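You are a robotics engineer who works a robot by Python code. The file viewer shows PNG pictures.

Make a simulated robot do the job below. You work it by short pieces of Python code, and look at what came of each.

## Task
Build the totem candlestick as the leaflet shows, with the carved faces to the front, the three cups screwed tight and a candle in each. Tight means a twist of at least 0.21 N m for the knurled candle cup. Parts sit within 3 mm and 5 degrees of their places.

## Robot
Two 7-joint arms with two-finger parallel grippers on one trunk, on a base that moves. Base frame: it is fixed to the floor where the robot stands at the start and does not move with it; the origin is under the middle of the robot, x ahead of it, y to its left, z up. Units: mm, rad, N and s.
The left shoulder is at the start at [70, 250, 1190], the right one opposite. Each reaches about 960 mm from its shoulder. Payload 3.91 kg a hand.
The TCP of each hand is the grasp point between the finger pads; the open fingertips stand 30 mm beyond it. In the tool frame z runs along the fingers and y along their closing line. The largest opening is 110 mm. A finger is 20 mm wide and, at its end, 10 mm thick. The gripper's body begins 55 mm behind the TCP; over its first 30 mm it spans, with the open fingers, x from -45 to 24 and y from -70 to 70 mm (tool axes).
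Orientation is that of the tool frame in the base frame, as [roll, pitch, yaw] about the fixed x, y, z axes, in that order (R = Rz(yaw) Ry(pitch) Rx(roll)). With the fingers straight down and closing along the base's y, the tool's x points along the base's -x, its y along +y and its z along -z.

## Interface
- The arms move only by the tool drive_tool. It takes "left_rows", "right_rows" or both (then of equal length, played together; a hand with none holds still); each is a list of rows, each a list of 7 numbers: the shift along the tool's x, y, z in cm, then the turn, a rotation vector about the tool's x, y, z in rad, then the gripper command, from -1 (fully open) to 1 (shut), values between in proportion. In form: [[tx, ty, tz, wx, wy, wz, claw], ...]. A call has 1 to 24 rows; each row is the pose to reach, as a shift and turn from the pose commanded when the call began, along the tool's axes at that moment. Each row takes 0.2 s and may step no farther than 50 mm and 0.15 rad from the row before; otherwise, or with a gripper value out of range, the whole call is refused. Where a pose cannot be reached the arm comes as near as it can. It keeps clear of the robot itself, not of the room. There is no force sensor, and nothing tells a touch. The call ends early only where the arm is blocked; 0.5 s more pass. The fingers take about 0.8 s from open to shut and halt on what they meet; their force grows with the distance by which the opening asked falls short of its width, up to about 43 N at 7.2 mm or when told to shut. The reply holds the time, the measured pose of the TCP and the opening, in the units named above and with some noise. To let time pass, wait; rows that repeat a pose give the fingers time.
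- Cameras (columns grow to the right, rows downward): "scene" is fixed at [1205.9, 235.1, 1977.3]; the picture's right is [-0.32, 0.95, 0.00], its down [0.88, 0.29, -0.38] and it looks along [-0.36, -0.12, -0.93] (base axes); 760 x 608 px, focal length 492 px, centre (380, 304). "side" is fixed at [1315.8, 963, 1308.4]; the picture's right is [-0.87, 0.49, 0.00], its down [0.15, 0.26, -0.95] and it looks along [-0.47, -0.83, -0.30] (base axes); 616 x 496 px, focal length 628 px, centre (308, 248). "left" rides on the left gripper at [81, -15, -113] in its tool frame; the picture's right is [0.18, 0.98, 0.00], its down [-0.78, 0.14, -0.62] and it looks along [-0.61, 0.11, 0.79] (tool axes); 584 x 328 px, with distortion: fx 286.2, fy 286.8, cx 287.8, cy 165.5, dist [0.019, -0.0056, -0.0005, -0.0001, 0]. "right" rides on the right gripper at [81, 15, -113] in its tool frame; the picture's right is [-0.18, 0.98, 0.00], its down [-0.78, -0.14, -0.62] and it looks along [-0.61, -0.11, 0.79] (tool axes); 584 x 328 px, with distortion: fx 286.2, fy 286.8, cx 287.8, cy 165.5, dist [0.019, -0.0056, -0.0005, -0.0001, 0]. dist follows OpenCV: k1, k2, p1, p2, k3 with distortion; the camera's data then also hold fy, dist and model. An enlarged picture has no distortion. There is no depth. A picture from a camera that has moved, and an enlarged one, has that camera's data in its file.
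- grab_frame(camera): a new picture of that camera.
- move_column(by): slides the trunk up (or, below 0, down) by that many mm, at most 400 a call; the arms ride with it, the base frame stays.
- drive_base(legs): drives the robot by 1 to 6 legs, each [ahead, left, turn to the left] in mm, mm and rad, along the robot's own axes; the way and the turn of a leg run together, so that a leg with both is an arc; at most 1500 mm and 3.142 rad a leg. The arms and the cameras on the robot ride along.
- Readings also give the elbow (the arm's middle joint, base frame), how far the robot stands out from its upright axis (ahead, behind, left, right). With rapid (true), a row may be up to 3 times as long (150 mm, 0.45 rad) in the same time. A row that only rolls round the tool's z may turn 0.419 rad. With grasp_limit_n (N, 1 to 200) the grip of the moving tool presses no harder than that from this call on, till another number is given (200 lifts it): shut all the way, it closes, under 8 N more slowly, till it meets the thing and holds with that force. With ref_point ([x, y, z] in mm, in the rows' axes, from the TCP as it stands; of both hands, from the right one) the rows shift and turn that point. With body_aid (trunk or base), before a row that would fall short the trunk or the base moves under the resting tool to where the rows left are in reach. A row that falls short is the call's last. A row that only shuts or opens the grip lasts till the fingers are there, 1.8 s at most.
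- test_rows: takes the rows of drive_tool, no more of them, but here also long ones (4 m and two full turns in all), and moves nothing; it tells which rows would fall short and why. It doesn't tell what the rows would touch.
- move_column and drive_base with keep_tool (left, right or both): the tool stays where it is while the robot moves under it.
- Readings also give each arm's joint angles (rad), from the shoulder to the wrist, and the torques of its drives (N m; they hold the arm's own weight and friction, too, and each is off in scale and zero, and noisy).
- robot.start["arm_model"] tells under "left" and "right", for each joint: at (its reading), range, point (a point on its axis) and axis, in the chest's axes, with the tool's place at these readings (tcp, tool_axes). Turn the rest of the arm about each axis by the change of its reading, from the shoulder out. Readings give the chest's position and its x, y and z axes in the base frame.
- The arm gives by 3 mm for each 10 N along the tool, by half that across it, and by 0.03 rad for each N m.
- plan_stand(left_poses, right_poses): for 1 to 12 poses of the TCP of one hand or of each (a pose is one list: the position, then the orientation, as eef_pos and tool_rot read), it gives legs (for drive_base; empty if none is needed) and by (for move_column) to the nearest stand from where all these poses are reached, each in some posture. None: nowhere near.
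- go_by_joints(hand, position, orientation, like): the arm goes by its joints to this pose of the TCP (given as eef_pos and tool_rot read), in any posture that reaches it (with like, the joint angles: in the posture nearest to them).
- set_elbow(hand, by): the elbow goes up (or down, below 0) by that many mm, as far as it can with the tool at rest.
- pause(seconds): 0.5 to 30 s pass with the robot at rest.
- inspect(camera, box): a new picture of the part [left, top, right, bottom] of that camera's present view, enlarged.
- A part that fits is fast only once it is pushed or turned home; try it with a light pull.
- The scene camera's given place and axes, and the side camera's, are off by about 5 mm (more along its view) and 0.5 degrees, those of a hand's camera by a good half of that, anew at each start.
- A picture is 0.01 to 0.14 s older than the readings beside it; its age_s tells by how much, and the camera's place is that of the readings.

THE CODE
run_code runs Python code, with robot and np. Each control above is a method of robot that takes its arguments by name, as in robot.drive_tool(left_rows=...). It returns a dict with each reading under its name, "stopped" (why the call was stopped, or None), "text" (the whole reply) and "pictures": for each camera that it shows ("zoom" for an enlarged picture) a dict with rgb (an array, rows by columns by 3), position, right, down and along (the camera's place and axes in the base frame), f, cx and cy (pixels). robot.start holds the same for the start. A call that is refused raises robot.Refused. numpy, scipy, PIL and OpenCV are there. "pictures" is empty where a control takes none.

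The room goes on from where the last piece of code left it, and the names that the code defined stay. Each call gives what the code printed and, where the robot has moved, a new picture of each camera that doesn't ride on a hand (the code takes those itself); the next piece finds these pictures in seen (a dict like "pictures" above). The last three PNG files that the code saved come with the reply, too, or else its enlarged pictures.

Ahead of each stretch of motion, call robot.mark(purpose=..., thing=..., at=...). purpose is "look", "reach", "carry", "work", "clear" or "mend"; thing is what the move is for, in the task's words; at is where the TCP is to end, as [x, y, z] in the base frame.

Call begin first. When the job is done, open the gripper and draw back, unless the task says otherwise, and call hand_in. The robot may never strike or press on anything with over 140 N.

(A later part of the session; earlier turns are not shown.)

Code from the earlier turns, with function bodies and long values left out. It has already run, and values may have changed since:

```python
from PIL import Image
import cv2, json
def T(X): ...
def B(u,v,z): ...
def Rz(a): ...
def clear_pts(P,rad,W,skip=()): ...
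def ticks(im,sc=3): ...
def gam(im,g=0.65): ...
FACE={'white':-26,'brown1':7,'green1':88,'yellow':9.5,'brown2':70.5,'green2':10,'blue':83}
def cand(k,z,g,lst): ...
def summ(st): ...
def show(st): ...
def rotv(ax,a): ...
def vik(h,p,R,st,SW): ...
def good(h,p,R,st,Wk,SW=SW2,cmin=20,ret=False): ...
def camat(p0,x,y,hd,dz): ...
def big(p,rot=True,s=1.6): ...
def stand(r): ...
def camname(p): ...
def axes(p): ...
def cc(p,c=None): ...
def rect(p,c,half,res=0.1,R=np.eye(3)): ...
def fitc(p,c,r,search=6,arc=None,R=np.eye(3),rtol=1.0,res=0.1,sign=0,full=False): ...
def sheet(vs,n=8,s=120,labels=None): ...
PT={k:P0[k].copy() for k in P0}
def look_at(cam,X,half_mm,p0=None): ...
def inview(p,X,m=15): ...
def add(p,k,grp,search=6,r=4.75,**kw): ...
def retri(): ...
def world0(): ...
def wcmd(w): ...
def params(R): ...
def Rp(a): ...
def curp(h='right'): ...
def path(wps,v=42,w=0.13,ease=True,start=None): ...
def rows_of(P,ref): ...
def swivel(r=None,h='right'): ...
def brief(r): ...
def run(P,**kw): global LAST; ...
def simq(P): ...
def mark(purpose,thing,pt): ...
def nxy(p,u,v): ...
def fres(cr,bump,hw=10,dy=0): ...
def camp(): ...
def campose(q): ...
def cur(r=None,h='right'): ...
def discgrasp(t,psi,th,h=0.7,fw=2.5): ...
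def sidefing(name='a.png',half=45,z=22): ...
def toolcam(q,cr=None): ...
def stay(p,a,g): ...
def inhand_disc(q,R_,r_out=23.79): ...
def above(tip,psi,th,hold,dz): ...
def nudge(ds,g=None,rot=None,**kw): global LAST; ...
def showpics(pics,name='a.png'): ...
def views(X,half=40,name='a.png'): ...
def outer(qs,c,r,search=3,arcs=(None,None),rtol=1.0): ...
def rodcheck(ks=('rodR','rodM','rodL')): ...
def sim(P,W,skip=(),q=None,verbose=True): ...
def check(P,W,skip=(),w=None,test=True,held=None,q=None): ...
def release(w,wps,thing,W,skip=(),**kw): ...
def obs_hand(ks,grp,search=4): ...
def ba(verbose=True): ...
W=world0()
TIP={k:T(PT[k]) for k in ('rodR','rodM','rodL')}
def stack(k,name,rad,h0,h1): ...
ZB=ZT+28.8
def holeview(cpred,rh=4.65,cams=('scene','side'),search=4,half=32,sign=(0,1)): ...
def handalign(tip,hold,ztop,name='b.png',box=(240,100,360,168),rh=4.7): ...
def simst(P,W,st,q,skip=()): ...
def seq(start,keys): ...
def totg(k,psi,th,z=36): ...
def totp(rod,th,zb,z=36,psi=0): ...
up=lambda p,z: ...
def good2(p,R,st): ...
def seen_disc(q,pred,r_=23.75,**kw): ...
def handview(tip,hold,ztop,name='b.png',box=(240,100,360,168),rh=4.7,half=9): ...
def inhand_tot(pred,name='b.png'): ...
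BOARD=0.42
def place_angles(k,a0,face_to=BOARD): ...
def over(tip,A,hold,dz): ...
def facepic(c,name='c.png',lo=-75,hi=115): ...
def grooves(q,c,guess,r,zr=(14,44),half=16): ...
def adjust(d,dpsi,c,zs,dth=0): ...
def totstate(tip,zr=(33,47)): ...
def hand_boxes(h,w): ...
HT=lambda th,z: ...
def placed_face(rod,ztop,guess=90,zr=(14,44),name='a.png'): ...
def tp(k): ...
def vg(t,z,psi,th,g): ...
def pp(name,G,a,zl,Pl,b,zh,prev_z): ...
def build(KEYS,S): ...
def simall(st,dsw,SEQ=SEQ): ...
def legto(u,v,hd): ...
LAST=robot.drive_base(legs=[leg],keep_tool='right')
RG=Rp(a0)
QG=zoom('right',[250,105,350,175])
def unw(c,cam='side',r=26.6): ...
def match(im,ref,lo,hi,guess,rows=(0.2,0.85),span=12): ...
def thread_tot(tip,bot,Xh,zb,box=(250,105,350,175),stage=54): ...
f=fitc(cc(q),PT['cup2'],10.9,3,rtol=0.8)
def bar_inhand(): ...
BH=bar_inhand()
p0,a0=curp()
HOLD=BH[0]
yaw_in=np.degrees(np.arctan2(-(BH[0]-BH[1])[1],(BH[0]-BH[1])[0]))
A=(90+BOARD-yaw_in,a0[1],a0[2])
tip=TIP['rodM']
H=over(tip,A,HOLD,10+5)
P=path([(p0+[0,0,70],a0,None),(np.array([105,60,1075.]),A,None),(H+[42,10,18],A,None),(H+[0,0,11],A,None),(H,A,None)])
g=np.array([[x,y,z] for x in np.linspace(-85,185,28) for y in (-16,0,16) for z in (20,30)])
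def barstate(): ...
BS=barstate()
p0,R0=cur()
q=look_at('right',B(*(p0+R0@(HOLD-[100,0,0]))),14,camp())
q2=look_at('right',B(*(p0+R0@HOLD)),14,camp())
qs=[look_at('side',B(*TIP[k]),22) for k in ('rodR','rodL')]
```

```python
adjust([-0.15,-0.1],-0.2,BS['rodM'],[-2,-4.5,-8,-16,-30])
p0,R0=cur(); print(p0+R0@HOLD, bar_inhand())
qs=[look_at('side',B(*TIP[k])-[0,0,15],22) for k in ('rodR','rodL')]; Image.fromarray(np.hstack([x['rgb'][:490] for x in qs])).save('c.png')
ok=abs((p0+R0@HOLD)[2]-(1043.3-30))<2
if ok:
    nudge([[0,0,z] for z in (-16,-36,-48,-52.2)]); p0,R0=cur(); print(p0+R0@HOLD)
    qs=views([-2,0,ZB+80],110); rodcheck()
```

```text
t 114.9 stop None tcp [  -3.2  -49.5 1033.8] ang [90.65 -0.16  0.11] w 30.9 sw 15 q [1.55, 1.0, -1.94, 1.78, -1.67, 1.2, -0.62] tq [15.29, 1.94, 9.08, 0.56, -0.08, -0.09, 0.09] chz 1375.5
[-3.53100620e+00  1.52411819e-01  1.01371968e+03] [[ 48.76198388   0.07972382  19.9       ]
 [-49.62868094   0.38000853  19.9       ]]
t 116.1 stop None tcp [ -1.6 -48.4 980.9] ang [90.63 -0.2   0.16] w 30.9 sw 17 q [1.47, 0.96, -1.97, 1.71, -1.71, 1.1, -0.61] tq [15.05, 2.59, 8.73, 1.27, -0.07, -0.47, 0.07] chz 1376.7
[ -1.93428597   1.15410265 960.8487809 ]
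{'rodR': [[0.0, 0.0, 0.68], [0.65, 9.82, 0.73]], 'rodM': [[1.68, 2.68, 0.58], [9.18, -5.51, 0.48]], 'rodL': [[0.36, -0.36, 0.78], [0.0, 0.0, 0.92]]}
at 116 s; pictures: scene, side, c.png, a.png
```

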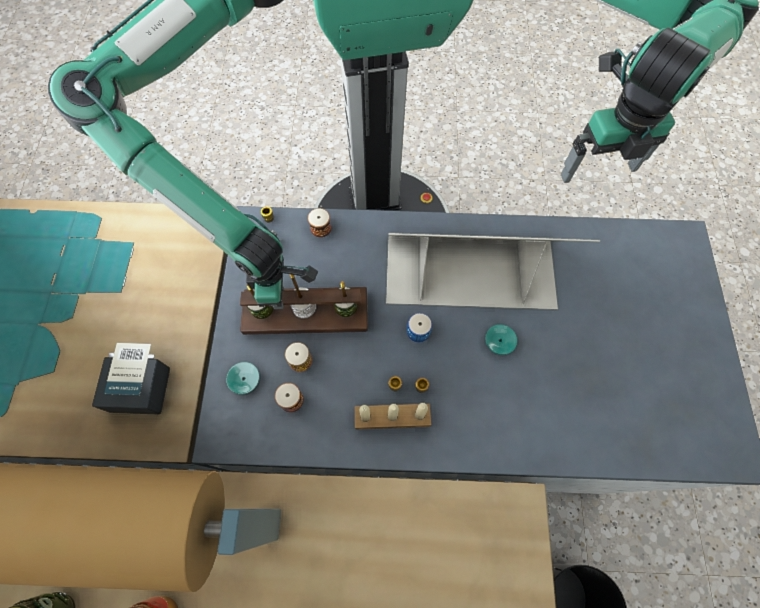

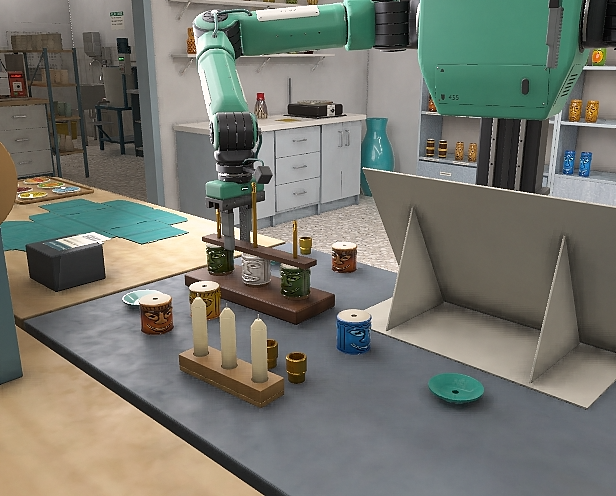

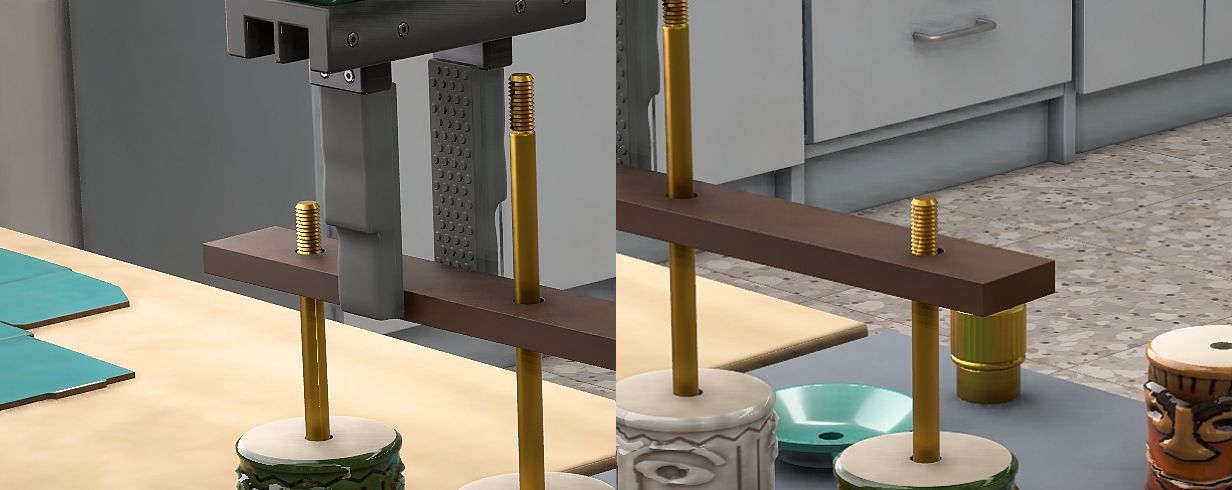

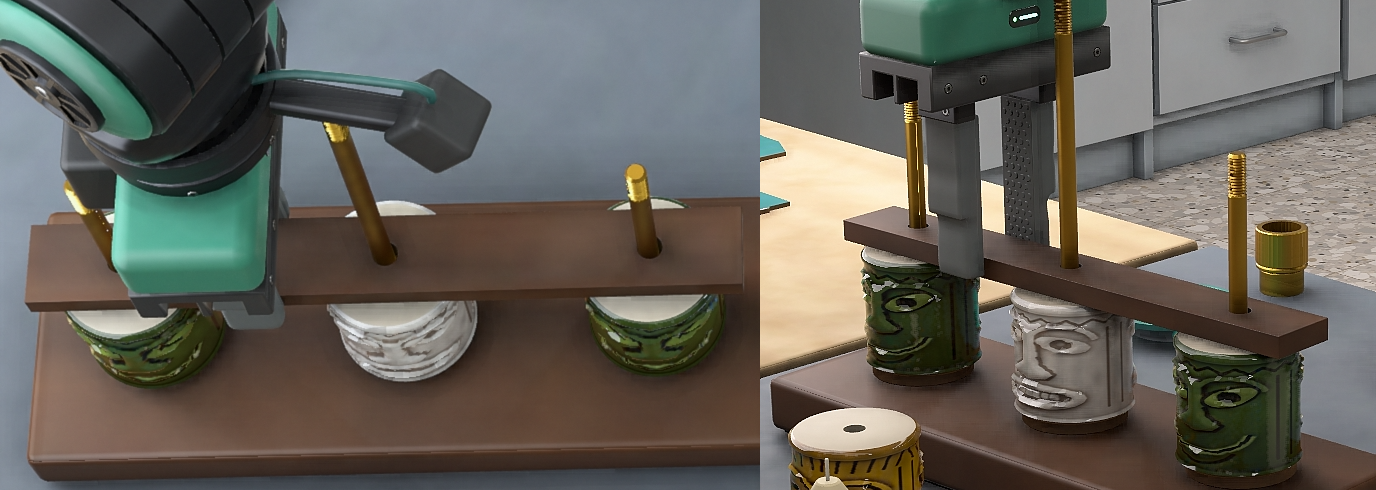

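```python
p0,a0=curp(); W['barP']=('b',np.array([-1.9,0,ZB+66]),Rz(np.radians(0.42)),np.array([16,135,5]))
release(60,[(p0+[0,-1,60],(90.6,0),None),(p0+[3,0,150],(90,2),None)],'wooden bar',W,skip=('barP',))
Gb=totg('blue',83.4,27,38)
P=path([([45,60,1130],(87,14),wcmd(70)),([55,220,1050],(84,25),None),(Gb+[0,-3,60],(83.4,27),None),(Gb,(83.4,27),None)]); q=check(P,W)
qs=views([-2,0,ZB+80],110); rodcheck()
```

```text
6 rows; hand clearance 6.2 rodM at row 0; [6, 21, 24, 44, 42, 44]
arm clearance (np.float64(50.7), 'rodM', 0) joint margin (np.float64(0.59), 3, 0) max step 0.06 err 0.0000 min q6 1.10 end q [1.69, 1.05, -1.88, 1.82, -1.54, 1.33, -0.64] elbow [-231. -334. 1397.]
t 118.0 stop None tcp [-2.0000e-01 -4.9500e+01  1.1311e+03] ang [89.75  1.89 -0.33] w 59.7 sw 10 q [1.66, 1.07, -1.84, 1.84, -1.57, 1.34, -0.63] tq [13.78, -0.84, 9.25, -0.47, 0.01, -0.11, 0.04] chz 1382.1
12 rows; hand clearance 7.0 blue at row 10; [26, 14, 42, 65, 58, 72, 59, 56, 41, 23, 6, 7]
arm clearance (np.float64(38.7), 'rodL', 11) joint margin (np.float64(0.7), 6, 0) max step 0.08 err 0.0000 min q6 0.71 end q [1.2, 0.39, -1.77, 1.21, -1.54, 0.71, -0.53] elbow [-133. -108. 1242.]
every row is in reach
{'rodR': [[0.0, 0.0, 0.96], [0.0, 0.0, 0.95]], 'rodM': [[0.0, 0.0, 0.96], [0.0, 0.0, 0.95]], 'rodL': [[0.0, -0.36, 0.85], [0.0, 0.0, 0.97]]}
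at 118 s; pictures: scene, side, a.png
```

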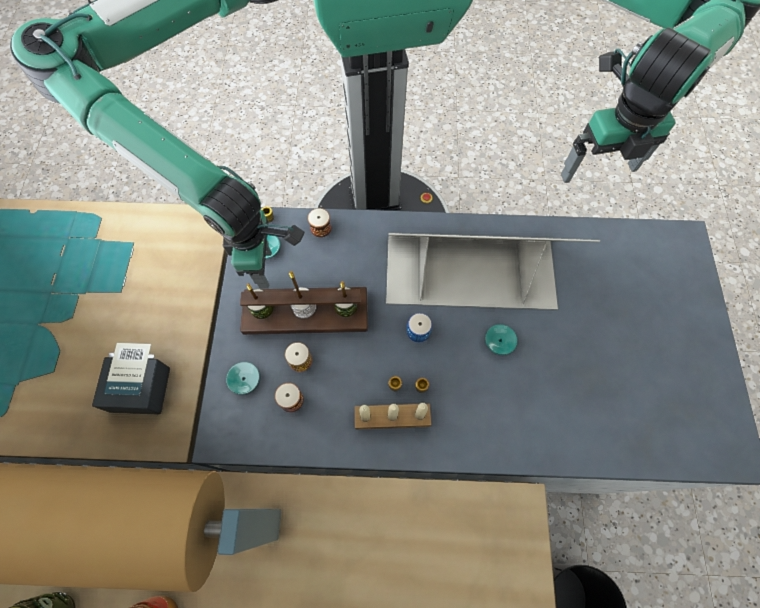

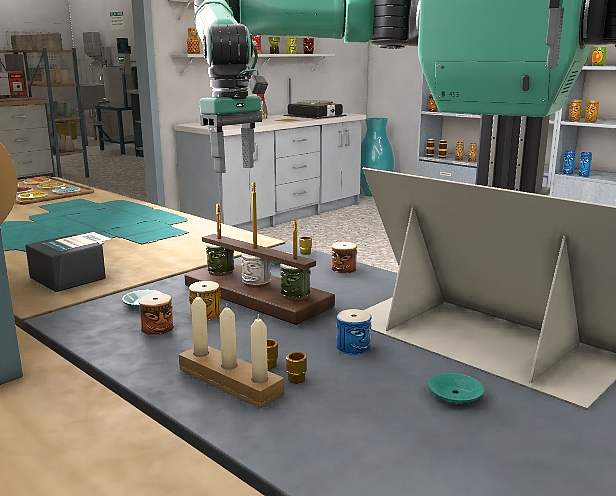

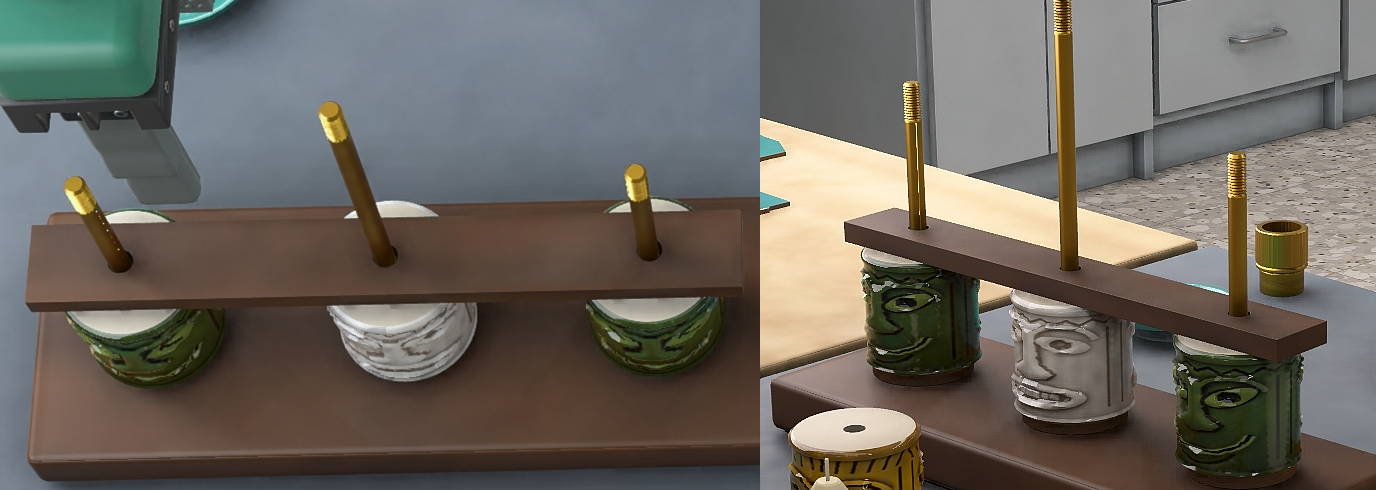

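```python
P=path([([25,5,1146],(88,8),wcmd(70)),([55,110,1125],(86,18),None),([55,225,1040],(84,26),None),(Gb+[0,-3,60],(83.4,27),None),(Gb,(83.4,27),None)]); q=check(P,W,test=False)
mark('reach','blue totem',Gb); run(P)
X,Xs,f=inhand_tot(T(PT['blue'])); p0,R0=cur(); print(X,Xs,f['r'])
print('want',HT(27,38),'move by',R0@(X-HT(27,38)))
def grip_tot(k,guess,zr=(33,47),do=True):
    global HOLD,RG,QG,p0,a0
    if do: nudge([[0,0,0]],g=[1.0],grasp_limit_n=30)
    assert 49<LAST['right_gripper_width']<57
    h1,h2,f=inhand_tot(T(PT[k])); HOLD=(h1+h2)/2; p0,a0=curp(); RG=Rp(a0); print(HOLD,a0); W.pop(k,None)
    QG=look_at('right',B(*(p0+RG@HOLD)),18,camp())
    Xh,e,pics=holeview(p0+RG@HOLD,sign=(1,1),half=45); showpics(pics); print(Xh,T(PT[k]),e)
    for cam in ('scene','side'):
        q=look_at(cam,B(*Xh)-[0,0,27],36); g=grooves(q,Xh,guess,26.2,zr=zr,half=18); print(cam,g,np.mean(g))
    return Xh
if np.linalg.norm((R0@(X-HT(27,38)))[:2])<2.5: Xh=grip_tot('blue',-6.6)
```

```text
12 rows; hand clearance 7.0 blue at row 10; [33, 30, 47, 72, 63, 73, 60, 56, 42, 23, 6, 7]
arm clearance (np.float64(38.8), 'rodL', 11) joint margin (np.float64(0.68), 6, 0) max step 0.08 err 0.0000 min q6 0.71 end q [1.2, 0.39, -1.77, 1.21, -1.54, 0.71, -0.53] elbow [-133. -108. 1242.]
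t 121.6 stop None tcp [ 50.6 264.2 915.6] ang [83.42 26.88  0.35] w 70.6 sw 6 q [1.21, 0.4, -1.78, 1.24, -1.54, 0.72, -0.52] tq [19.4, 2.0, 8.12, 1.61, 0.09, -0.71, 0.07] chz 1381.4
[6.84058919 1.09461441 3.00678811] [6.73177761 1.07919741 3.17178022] 4.663239851033283
want [7.7178385  0.2        1.85288909] move by [ 0.85204553 -0.35834178 -1.43073192]
t 123.0 stop None tcp [ 49.7 264.5 915.5] ang [83.49 26.81  0.29] w 54.6 sw 6 q [1.21, 0.4, -1.78, 1.24, -1.54, 0.72, -0.52] tq [19.06, 2.5, 8.27, 1.26, 0.07, -0.68, 0.04] chz 1381.4
[6.43029565 0.19245986 2.77024552] [83.48522069 26.80639504  0.29213595]
[ 51.13726417 271.79858088 915.95653114] [ 51.9310513  271.87346187 915.96306547] [0.02 0.02]
scene (np.float64(-6.7), np.float64(6.2)) -0.25
side (np.float64(-15.8), np.float64(2.4)) -6.7
at 123 s; pictures: scene, side, b.png, a.png
```

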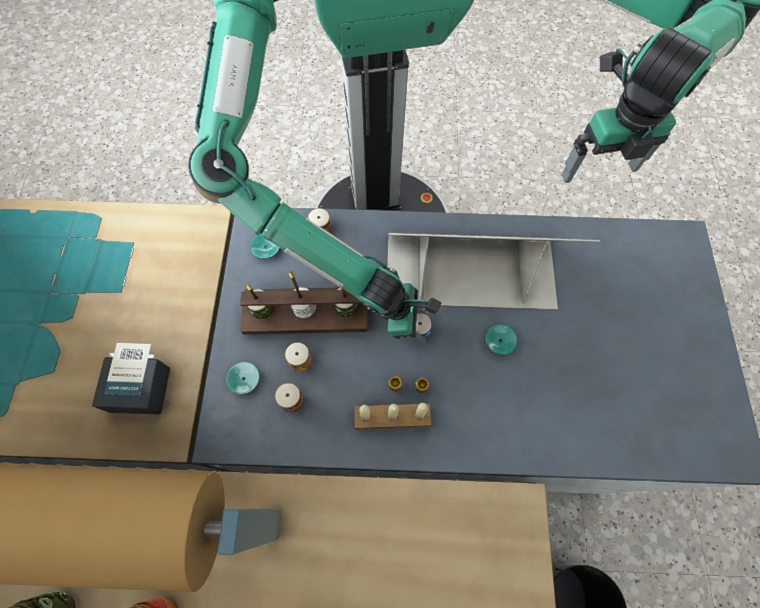

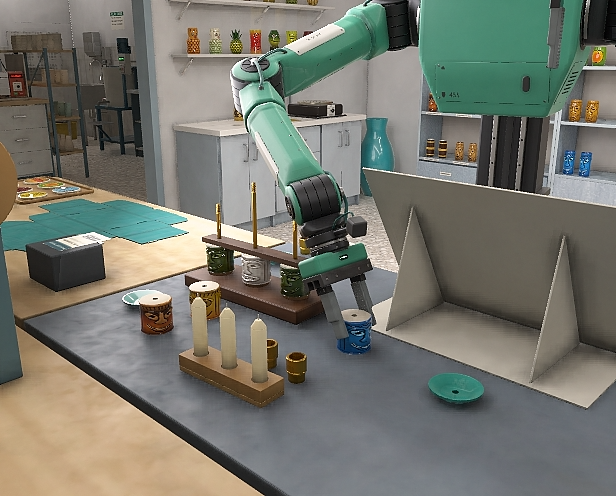

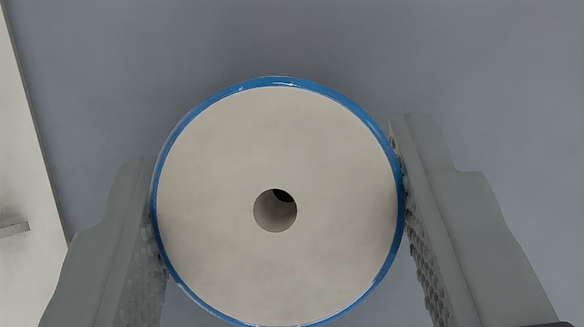

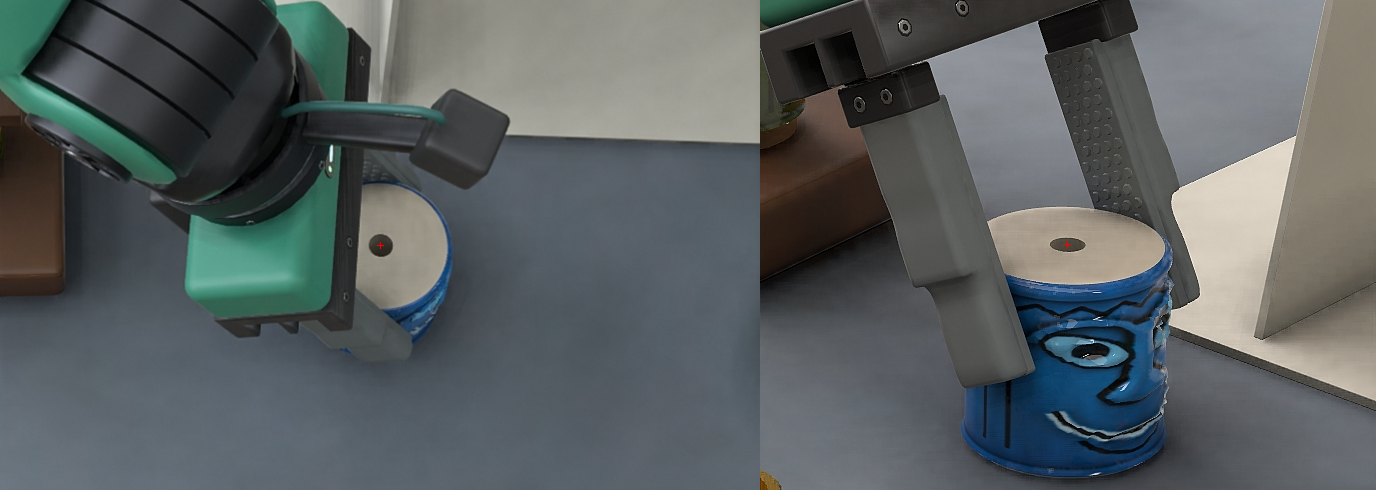

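```python
FACE['blue']=83.3; A=place_angles('blue',a0); tip=TIP['rodM']; H=over(tip,A,HOLD,55+5)
P=path([(p0+[2,0,80],a0,None),(np.array([62,190,1095.]),(58,A[1],A[2]),None),(np.array([35,60,1160.]),(18,A[1],A[2]),None),(H+[0,0,12],A,None),(H,A,None)])
q=check(P,W,w=54,held=(HOLD,28,-55,0))
P2=[stay(H-[0,0,z],A,1) for z in range(12,131,13)]; check(P2,W,w=54,q=q,skip=('board',))
```

```text
15 rows; hand clearance 33.9 g1 at row 0; [33, 39, 49, 48, 50, 54, 63, 77, 93, 100, 82, 63, 47, 45, 35]
held clearance (np.float64(5.0), 'rodM') [45, 49, 52, 72, 93, 90, 75, 67, 66, 71, 64, 41, 20, 17, 5]
arm clearance (np.float64(53.3), 'stand', 0) joint margin (np.float64(0.39), 4, 13) max step 0.18 err 0.0000 min q6 0.74 end q [1.63, 1.07, -1.84, 2.12, -2.12, 1.23, 1.35] elbow [-234. -336. 1390.]
every row is in reach
10 rows; hand clearance 7.2 rodM at row 9; [27, 23, 22, 22, 22, 22, 20, 13, 8, 7]
arm clearance (np.float64(87.8), 'rodM', 9) joint margin (np.float64(0.4), 4, 0) max step 0.03 err 0.0000 min q6 1.06 end q [1.41, 0.99, -1.94, 1.99, -2.39, 1.06, 1.48] elbow [-217. -316. 1338.]
at 123 s; pictures: scene, side
```

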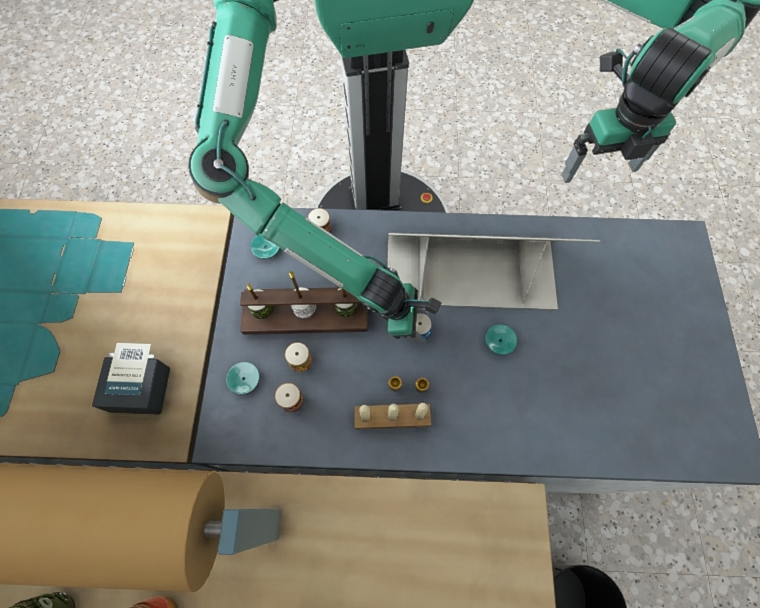

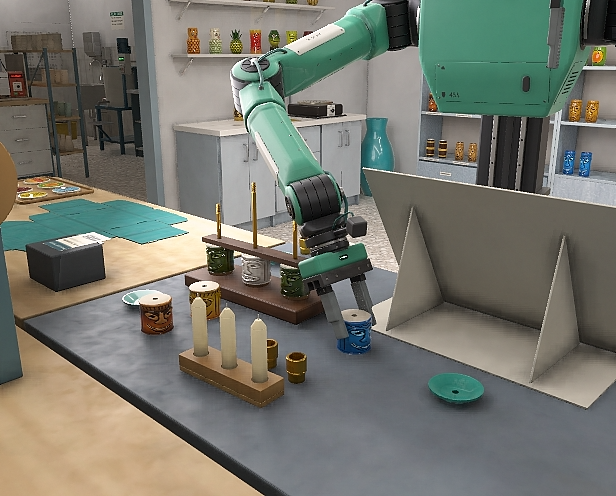

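```python
mark('carry','blue totem onto the middle rod',over([tip[0],tip[1],ZB],A,HOLD,126)); run(P)
def cmp_hand():
    p0,R0=cur(); QH=look_at('right',B(*(p0+R0@HOLD)),18,camp()); h=min(QG['rgb'].shape[0],QH['rgb'].shape[0]); Image.fromarray(np.hstack([QG['rgb'][:h],QH['rgb'][:h]])).save('b.png')
Xh,bot,fa=totstate(tip); cmp_hand()
```

```text
t 127.0 stop None tcp [-8.5000e+00  1.1000e+00  1.1422e+03] ang [ 0.18 26.92  0.54] w 54.6 sw 8 q [1.64, 1.07, -1.83, 2.13, -2.12, 1.24, 1.35] tq [13.15, 0.01, 9.38, 0.49, -0.95, -0.18, 0.09] chz 1376.4
top-tip [ 0.11  0.56 58.6 ] [0.01 0.01] bottom-tip [0.22 0.78 3.6 ] grooves (np.float64(80.9), np.float64(100.1)) face 0.5
at 127 s; pictures: scene, side, a.png, b.png
```

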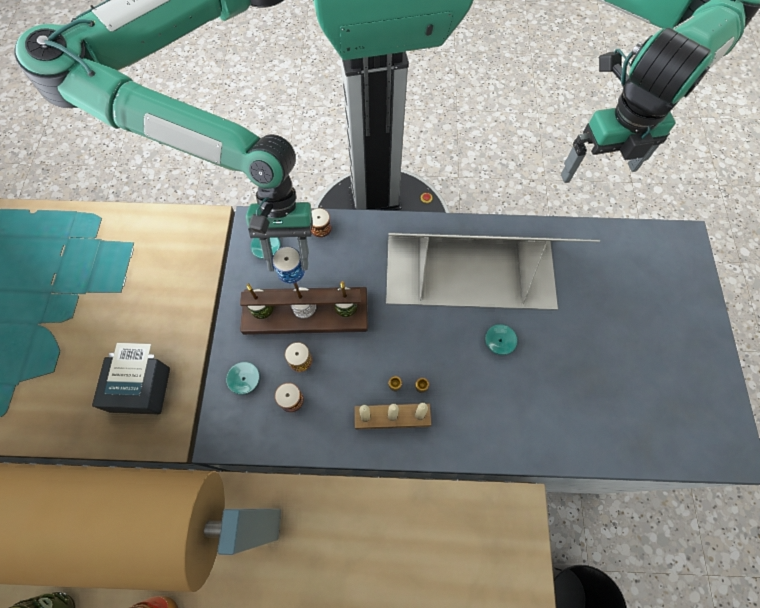

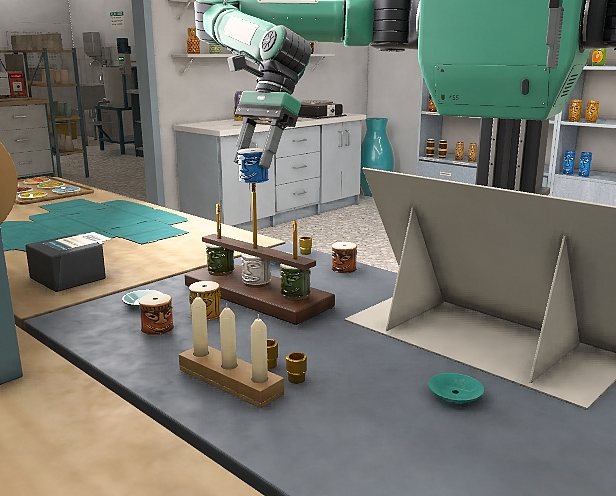

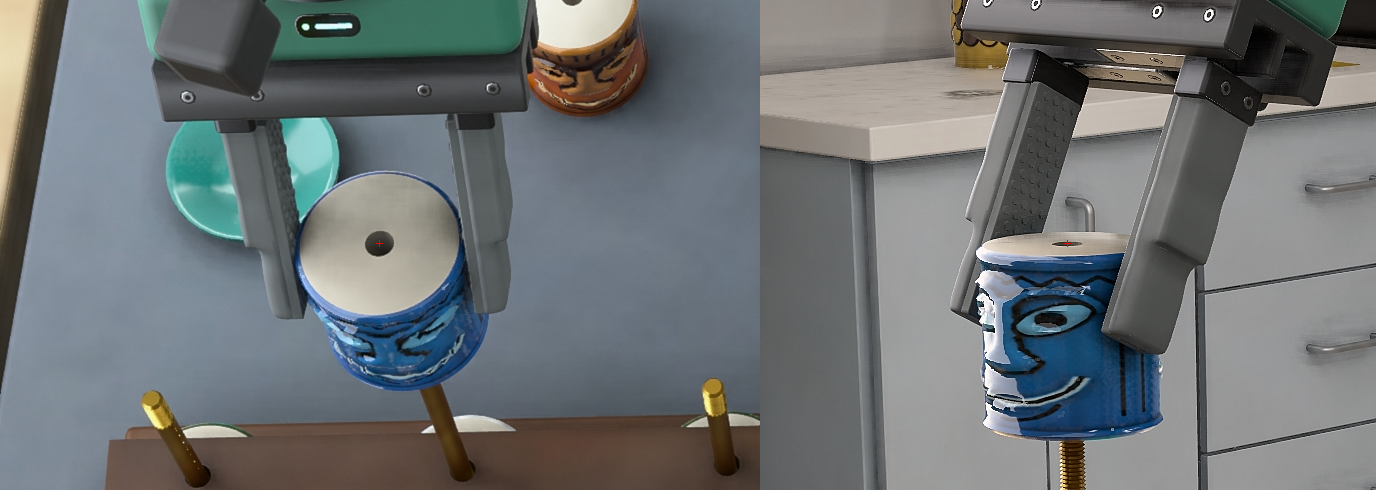

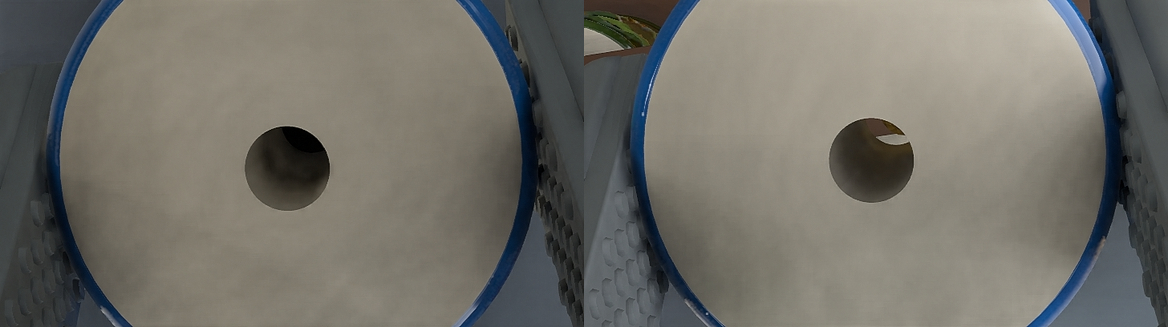

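```python
def thread_tot(tip,bot,Xh,zb):
    d=(tip-bot)[:2]; h=bot[2]-tip[2]
    zs=[-max(h-3,1),-(h+0),-(h+4),-(h+13),-(h+29),-(h+48)]
    nudge([[d[0],d[1],z] for z in zs])
    p0,R0=cur(); X2,e,pics=holeview(p0+R0@HOLD,sign=(1,1),half=45); showpics(pics); print('top-tip',(X2-tip).round(2),e,'expected dz',round(Xh[2]+zs[-1]-tip[2],1))
    cmp_hand()
    ok=abs(X2[2]-Xh[2]-zs[-1])<1.5 and np.linalg.norm((X2-tip)[:2])<1.3
    if not ok: print('CHECK'); return False
    rest=X2[2]-(zb+55.0); d=(tip-X2)[:2]*0.8
    zs=[rest*f for f in ((0.2,0.5,0.8,0.95,1) if rest>60 else (0.45,0.85,1))]
    nudge([[d[0],d[1],-z] for z in zs]); return True
if thread_tot(tip,bot,Xh,ZB+71):
    p0,a0=curp(); print(p0+cur()[1]@HOLD); qs=views(p0+cur()[1]@HOLD-[0,0,27],45,'c.png'); stack('rodM','blueM',28,71,126); rodcheck(('rodL','rodR'))
```

```text
t 128.7 stop None tcp [-9.5000e+00  1.0000e-01  1.0896e+03] ang [ 0.28 26.88  0.5 ] w 54.6 sw 9 q [1.53, 1.06, -1.86, 2.1, -2.24, 1.18, 1.39] tq [13.91, 2.34, 9.21, 1.43, -0.73, -0.17, 0.04] chz 1376.5
top-tip [-0.22 -0.43  5.56] [0.08 0.08] expected dz 7.0
t 129.9 stop None tcp [-8.9000e+00 -8.0000e-01  1.0162e+03] ang [ 0.16 26.88  0.55] w 54.6 sw 12 q [1.42, 1.01, -1.92, 2.02, -2.37, 1.08, 1.47] tq [13.97, 3.28, 8.84, 2.31, -0.89, -0.22, 0.09] chz 1371.5
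[-1.87474456e+00 -9.96905431e-01  1.01661605e+03]
{'rodL': [[0.36, 0.0, 0.81], [0.0, 0.0, 0.94]], 'rodR': [[0.0, 0.0, 0.96], [0.0, 0.0, 0.94]]}
at 130 s; pictures: scene, side, a.png, b.png, c.png
```

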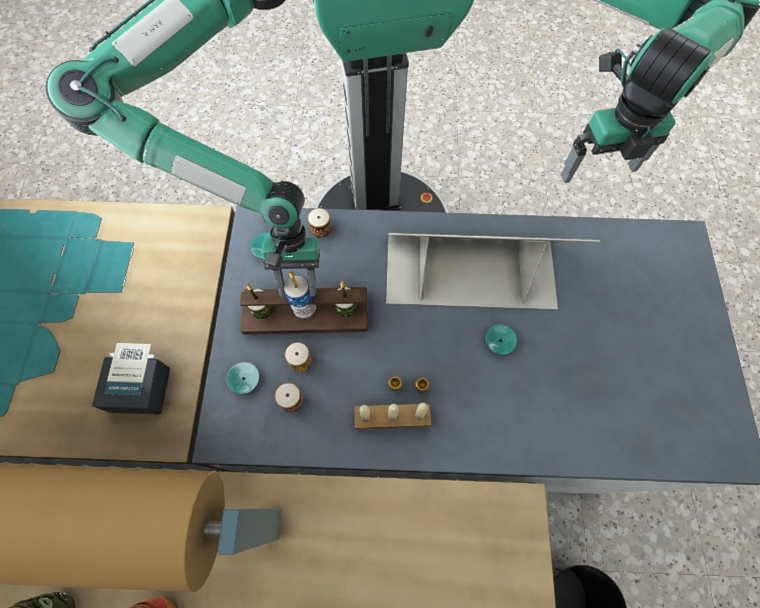

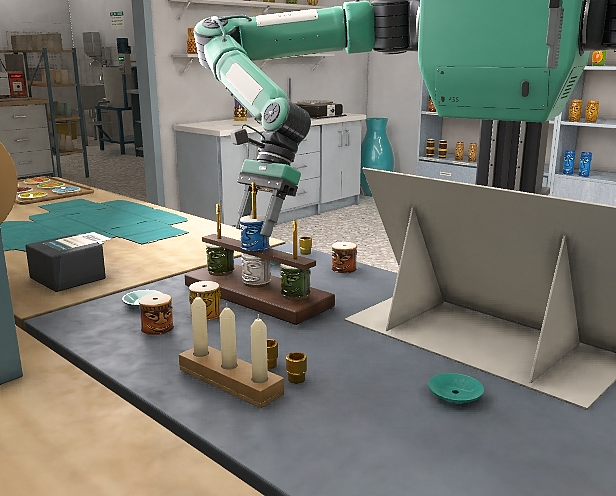

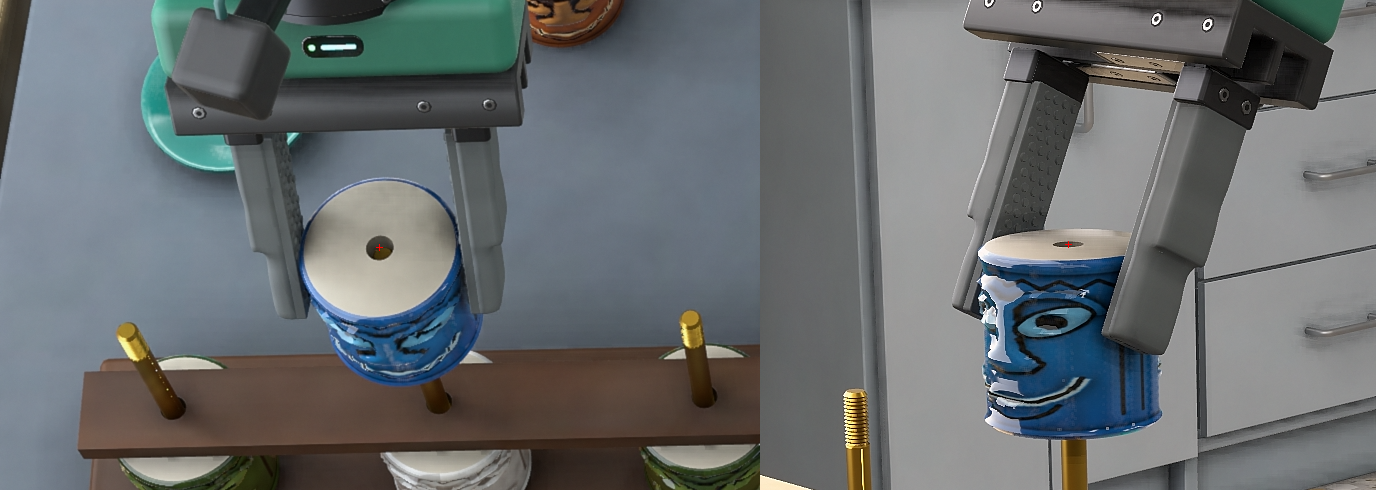

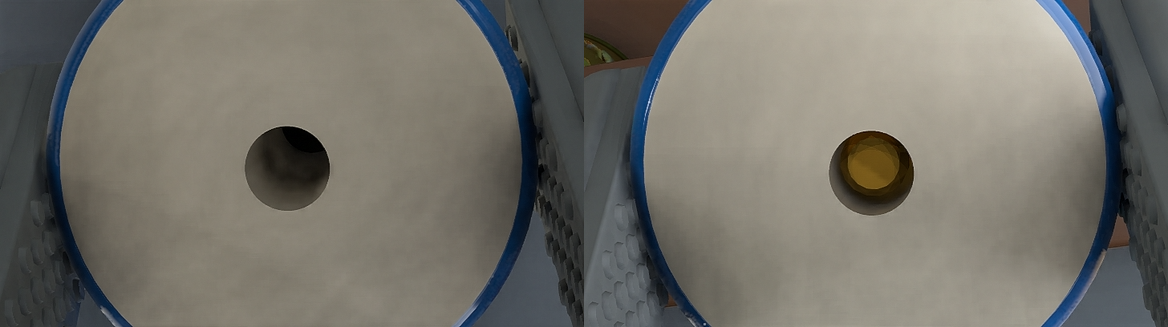

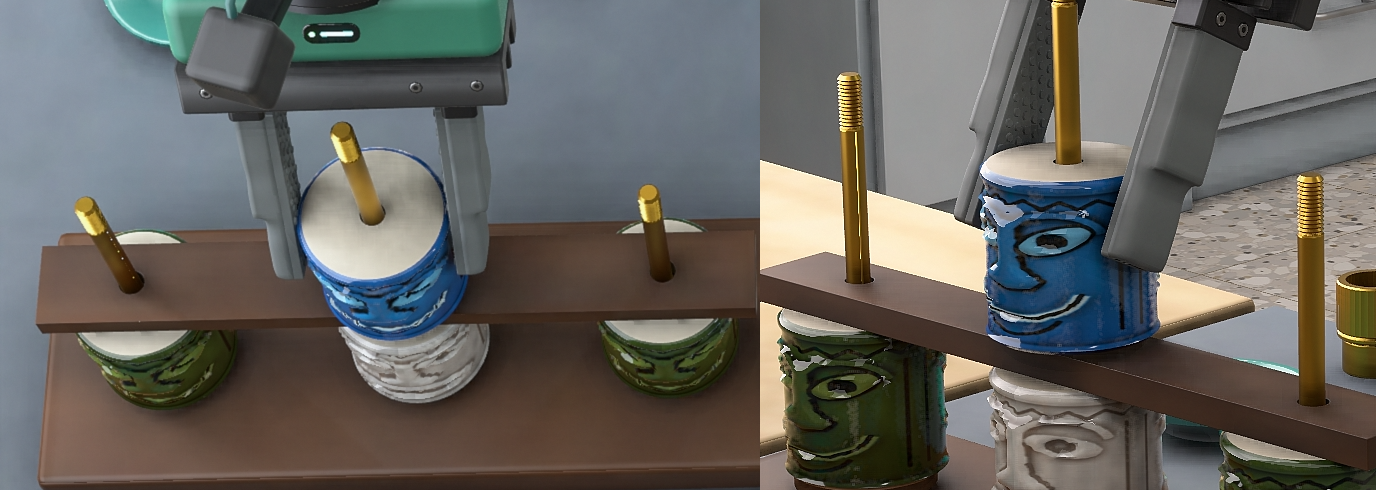

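```python
p0,a0=curp()
release(70,[(p0+[-25,0,20],(1,26),None),(p0+[-70,3,35],(2,22),None)],'blue totem',W,skip=('barP',))
for th in (10,5):
    Gb=totg('brown1',7,th,38)
    P=path([([-170,20,1020],(5,th+4),None),(Gb+[3,0,60],(7,th),None),(Gb,(7,th),None)]); q=check(P,W)
placed_face('rodM',ZB+126)
```

```text
5 rows; hand clearance 6.2 blueM at row 0; [6, 6, 11, 29, 37]
arm clearance (np.float64(88.5), 'rodM', 0) joint margin (np.float64(0.3), 4, 4) max step 0.08 err 0.0001 min q6 1.07 end q [1.47, 1.08, -1.92, 2.22, -2.28, 1.2, 1.47] elbow [-239. -340. 1346.]
t 131.5 stop None tcp [ -79.6    2.9 1051.3] ang [ 1.92 22.13 -0.08] w 70.1 sw 11 q [1.49, 1.08, -1.92, 2.23, -2.28, 1.2, 1.48] tq [11.91, 2.37, 7.66, 1.67, -0.49, -0.06, 0.04] chz 1370.0
7 rows; hand clearance 7.0 brown1 at row 5; [53, 89, 76, 53, 24, 7, 7]
arm clearance (np.float64(141.0), 'brown1', 6) joint margin (np.float64(0.11), 4, 3) max step 0.09 err 0.0001 min q6 1.18 end q [1.16, 0.94, -2.08, 2.29, -2.55, 1.18, 1.72] elbow [-224. -305. 1263.]
every row is in reach
7 rows; hand clearance 7.1 brown1 at row 5; [54, 91, 76, 53, 25, 7, 7]
arm clearance (np.float64(143.2), 'brown1', 6) joint margin (np.float64(0.15), 4, 3) max step 0.09 err 0.0001 min q6 1.16 end q [1.19, 0.93, -2.07, 2.26, -2.41, 1.16, 1.64] elbow [-220. -303. 1269.]
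every row is in reach
rodM centre-rod [0.46 0.47] r 25.57 grooves (np.float64(81.3), np.float64(100.4)) face 0.8
at 132 s; pictures: scene, side, a.png
```

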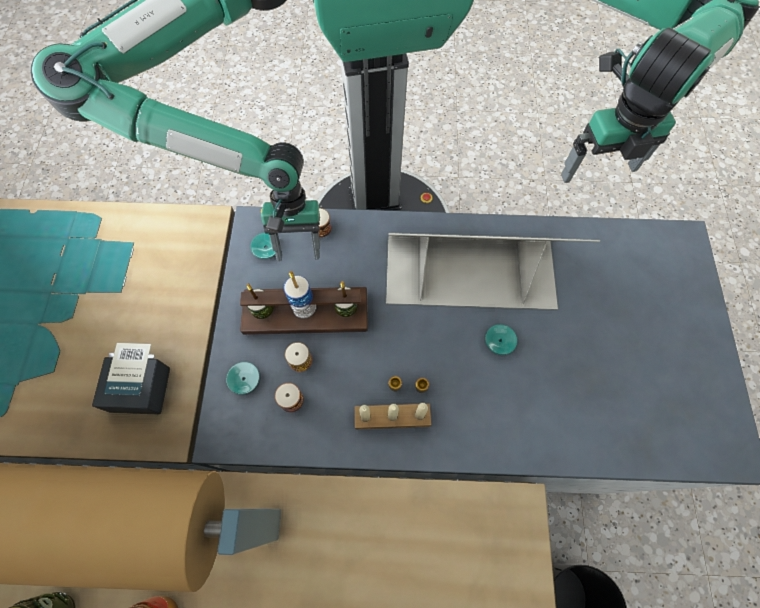

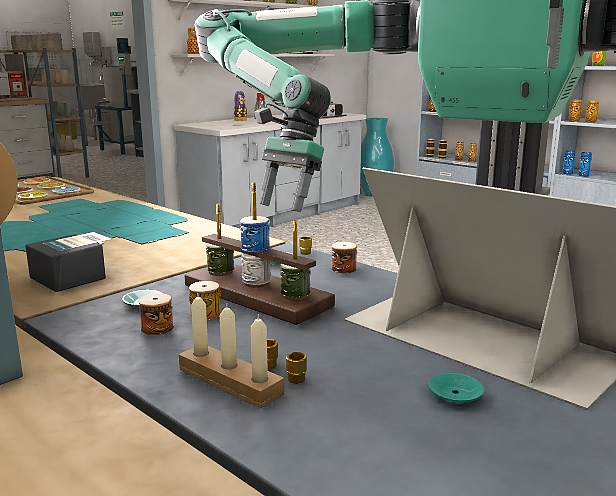

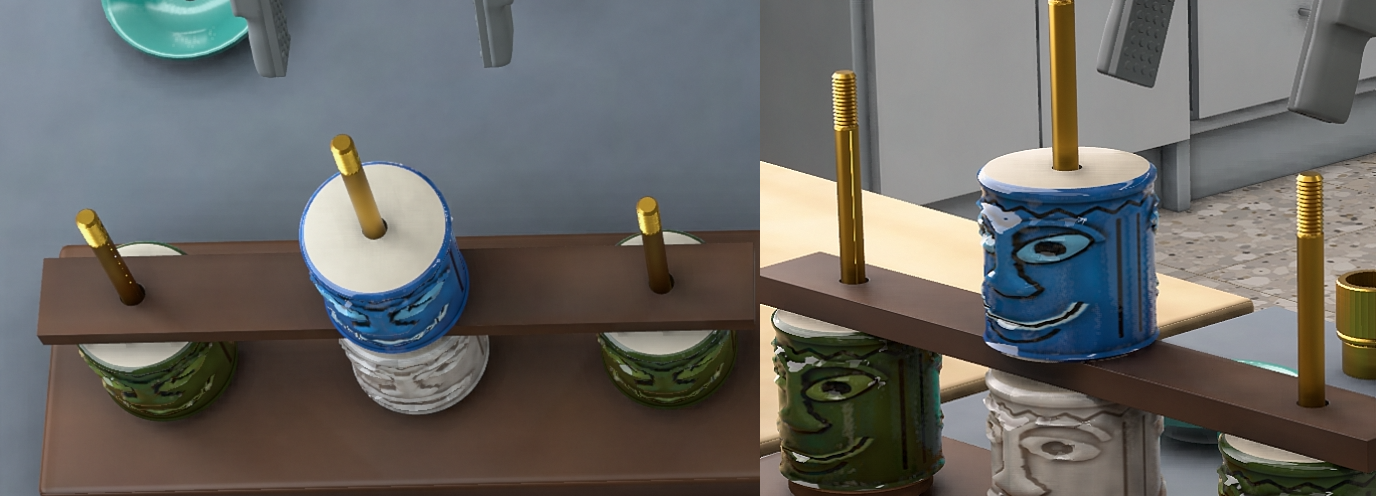

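```python
q=look_at('side',PT['brown1']-[0,0,27],36); print(grooves(q,tp('brown1'),97,26.2,half=18)); UB=unw(tp('brown1'))
Gb=totg('brown1',7,8,36)
P=path([([-170,20,1015],(5,12),None),(Gb+[3,0,60],(7,8),None),(Gb,(7,8),None)])
mark('reach','near brown totem',Gb); run(P)
X,Xs,f=inhand_tot(T(PT['brown1'])); p0,R0=cur(); print(X,Xs,f['r'])
print('want',HT(8,36),'move by',R0@(X-HT(8,36)))
if np.linalg.norm((R0@(X-HT(8,36)))[:2])<2.5:
    Xh=grip_tot('brown1',97); U=unw(Xh); print(match(U,UB,5,55,0))
    Image.fromarray(ticks(gam(np.vstack([cv2.resize(x,(2160,220)) for x in (UB,U)])),6)[:,800:1800]).save('c.png')
```

```text
(np.float64(88.8), np.float64(100.9))
t 133.4 stop None tcp [-241.4   27.9  913.8] ang [7.2  7.79 0.34] w 70.1 sw 13 q [1.17, 0.95, -2.08, 2.29, -2.5, 1.17, 1.68] tq [10.74, 6.25, 5.23, 5.58, -0.2, -0.18, 0.03] chz 1367.7
[ 4.39329742 -1.27529906 -1.56005745] [ 3.9869969  -1.34347158 -0.98737249] 4.64564697508424
want [ 2.64428892  0.2        -1.81509331] move by [ 1.5673466   1.68640414 -0.00686078]
t 134.7 stop None tcp [-241.6   29.4  915.2] ang [7.18 7.71 0.11] w 54.4 sw 12 q [1.18, 0.94, -2.07, 2.29, -2.49, 1.17, 1.68] tq [9.89, 5.61, 4.54, 5.0, -0.06, -0.35, 0.04] chz 1367.7
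[ 3.26721483  0.22112902 -0.32730802] [7.18454086 7.71445541 0.1087084 ]
[-238.4891794    28.94982214  916.00578196] [-238.73262956   30.14202777  915.9607954 ] [0.01 0.01]
scene (np.float64(88.7), np.float64(114.9)) 101.80000000000001
side (np.float64(89.4), np.float64(108.9)) 99.15
(np.float64(0.16666666666666607), 0.9765403866767883)
at 135 s; pictures: scene, side, b.png, a.png, c.png
```

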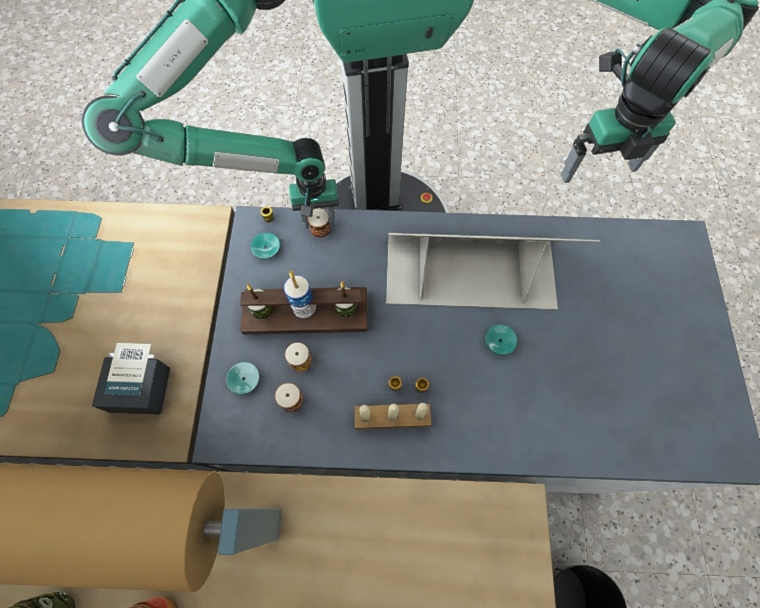

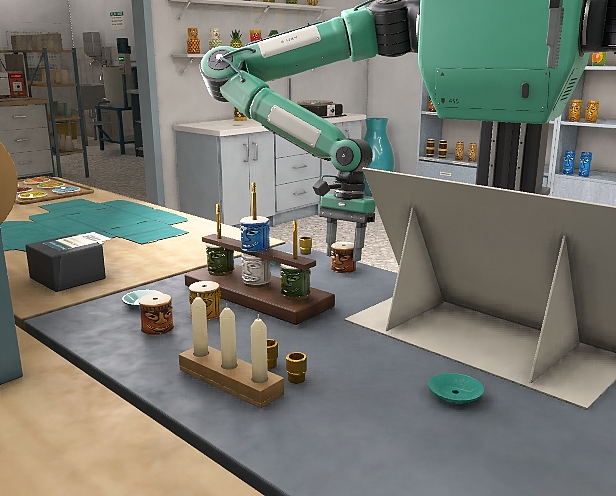

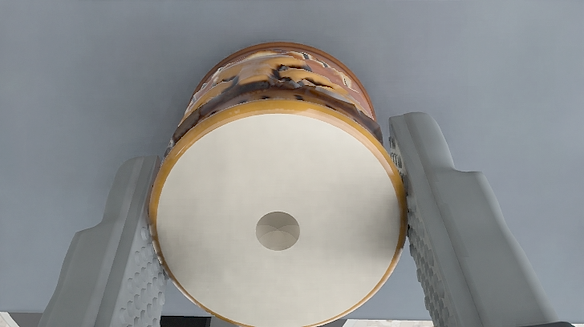

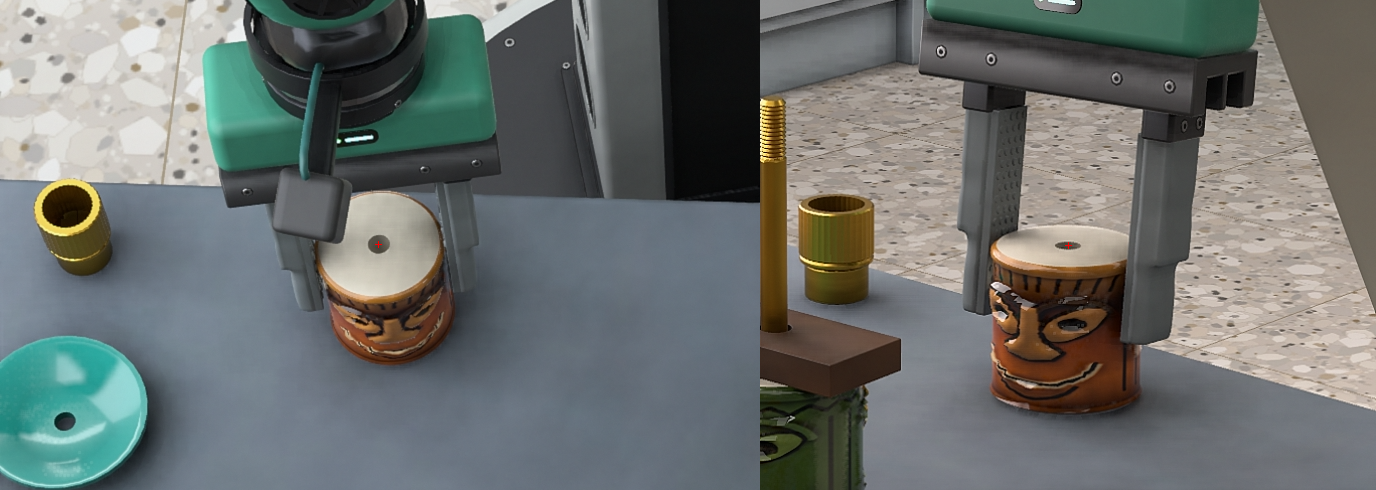

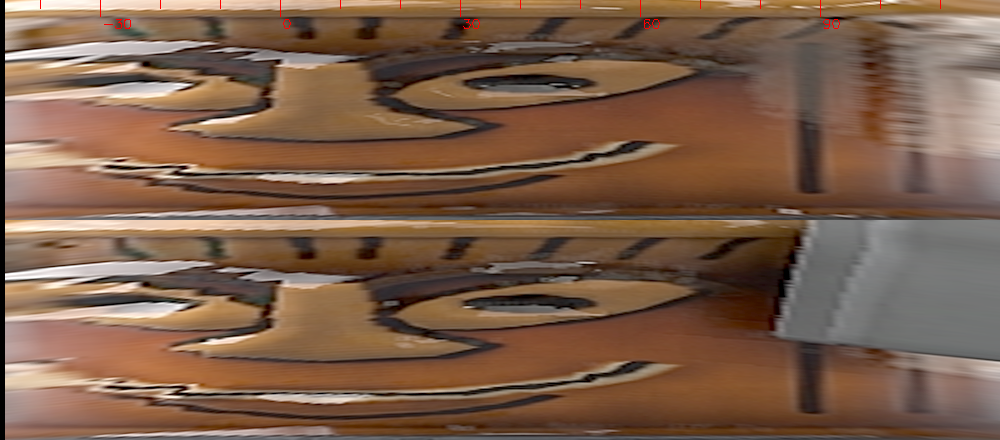

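```python
FACE['brown1']=8.4; A=place_angles('brown1',a0); tip=TIP['rodL']; H=over(tip,A,HOLD,55+5)
P=path([(p0+[10,3,70],a0,None),(np.array([-140,80,1070.]),(3,A[1],A[2]),None),(H+[-40,-2,18],A,None),(H+[0,0,10],A,None),(H,A,None)])
q=check(P,W,w=54,held=(HOLD,28,-55,0))
P2=[stay(H-[0,0,z],A,1) for z in range(12,75,12)]; check(P2,W,w=54,q=q,skip=('board',))
```

```text
10 rows; hand clearance 36.9 rodL at row 9; [82, 104, 131, 116, 95, 73, 60, 55, 47, 36]
held clearance (np.float64(4.999999999999773), 'rodL') [86, 97, 122, 124, 105, 87, 52, 25, 17, 4]
arm clearance (np.float64(140.5), 'stand', 9) joint margin (np.float64(0.11), 4, 2) max step 0.13 err 0.0001 min q6 1.20 end q [1.55, 0.75, -1.79, 1.84, -1.78, 1.32, 1.32] elbow [-155. -240. 1359.]
every row is in reach
6 rows; hand clearance 22.8 rodL at row 4; [28, 23, 22, 22, 22, 22]
arm clearance (np.float64(88.2), 'stand', 5) joint margin (np.float64(0.68), 4, 0) max step 0.02 err 0.0000 min q6 1.21 end q [1.44, 0.72, -1.84, 1.78, -1.88, 1.21, 1.34] elbow [-151. -229. 1325.]
at 135 s; pictures: scene, side
```

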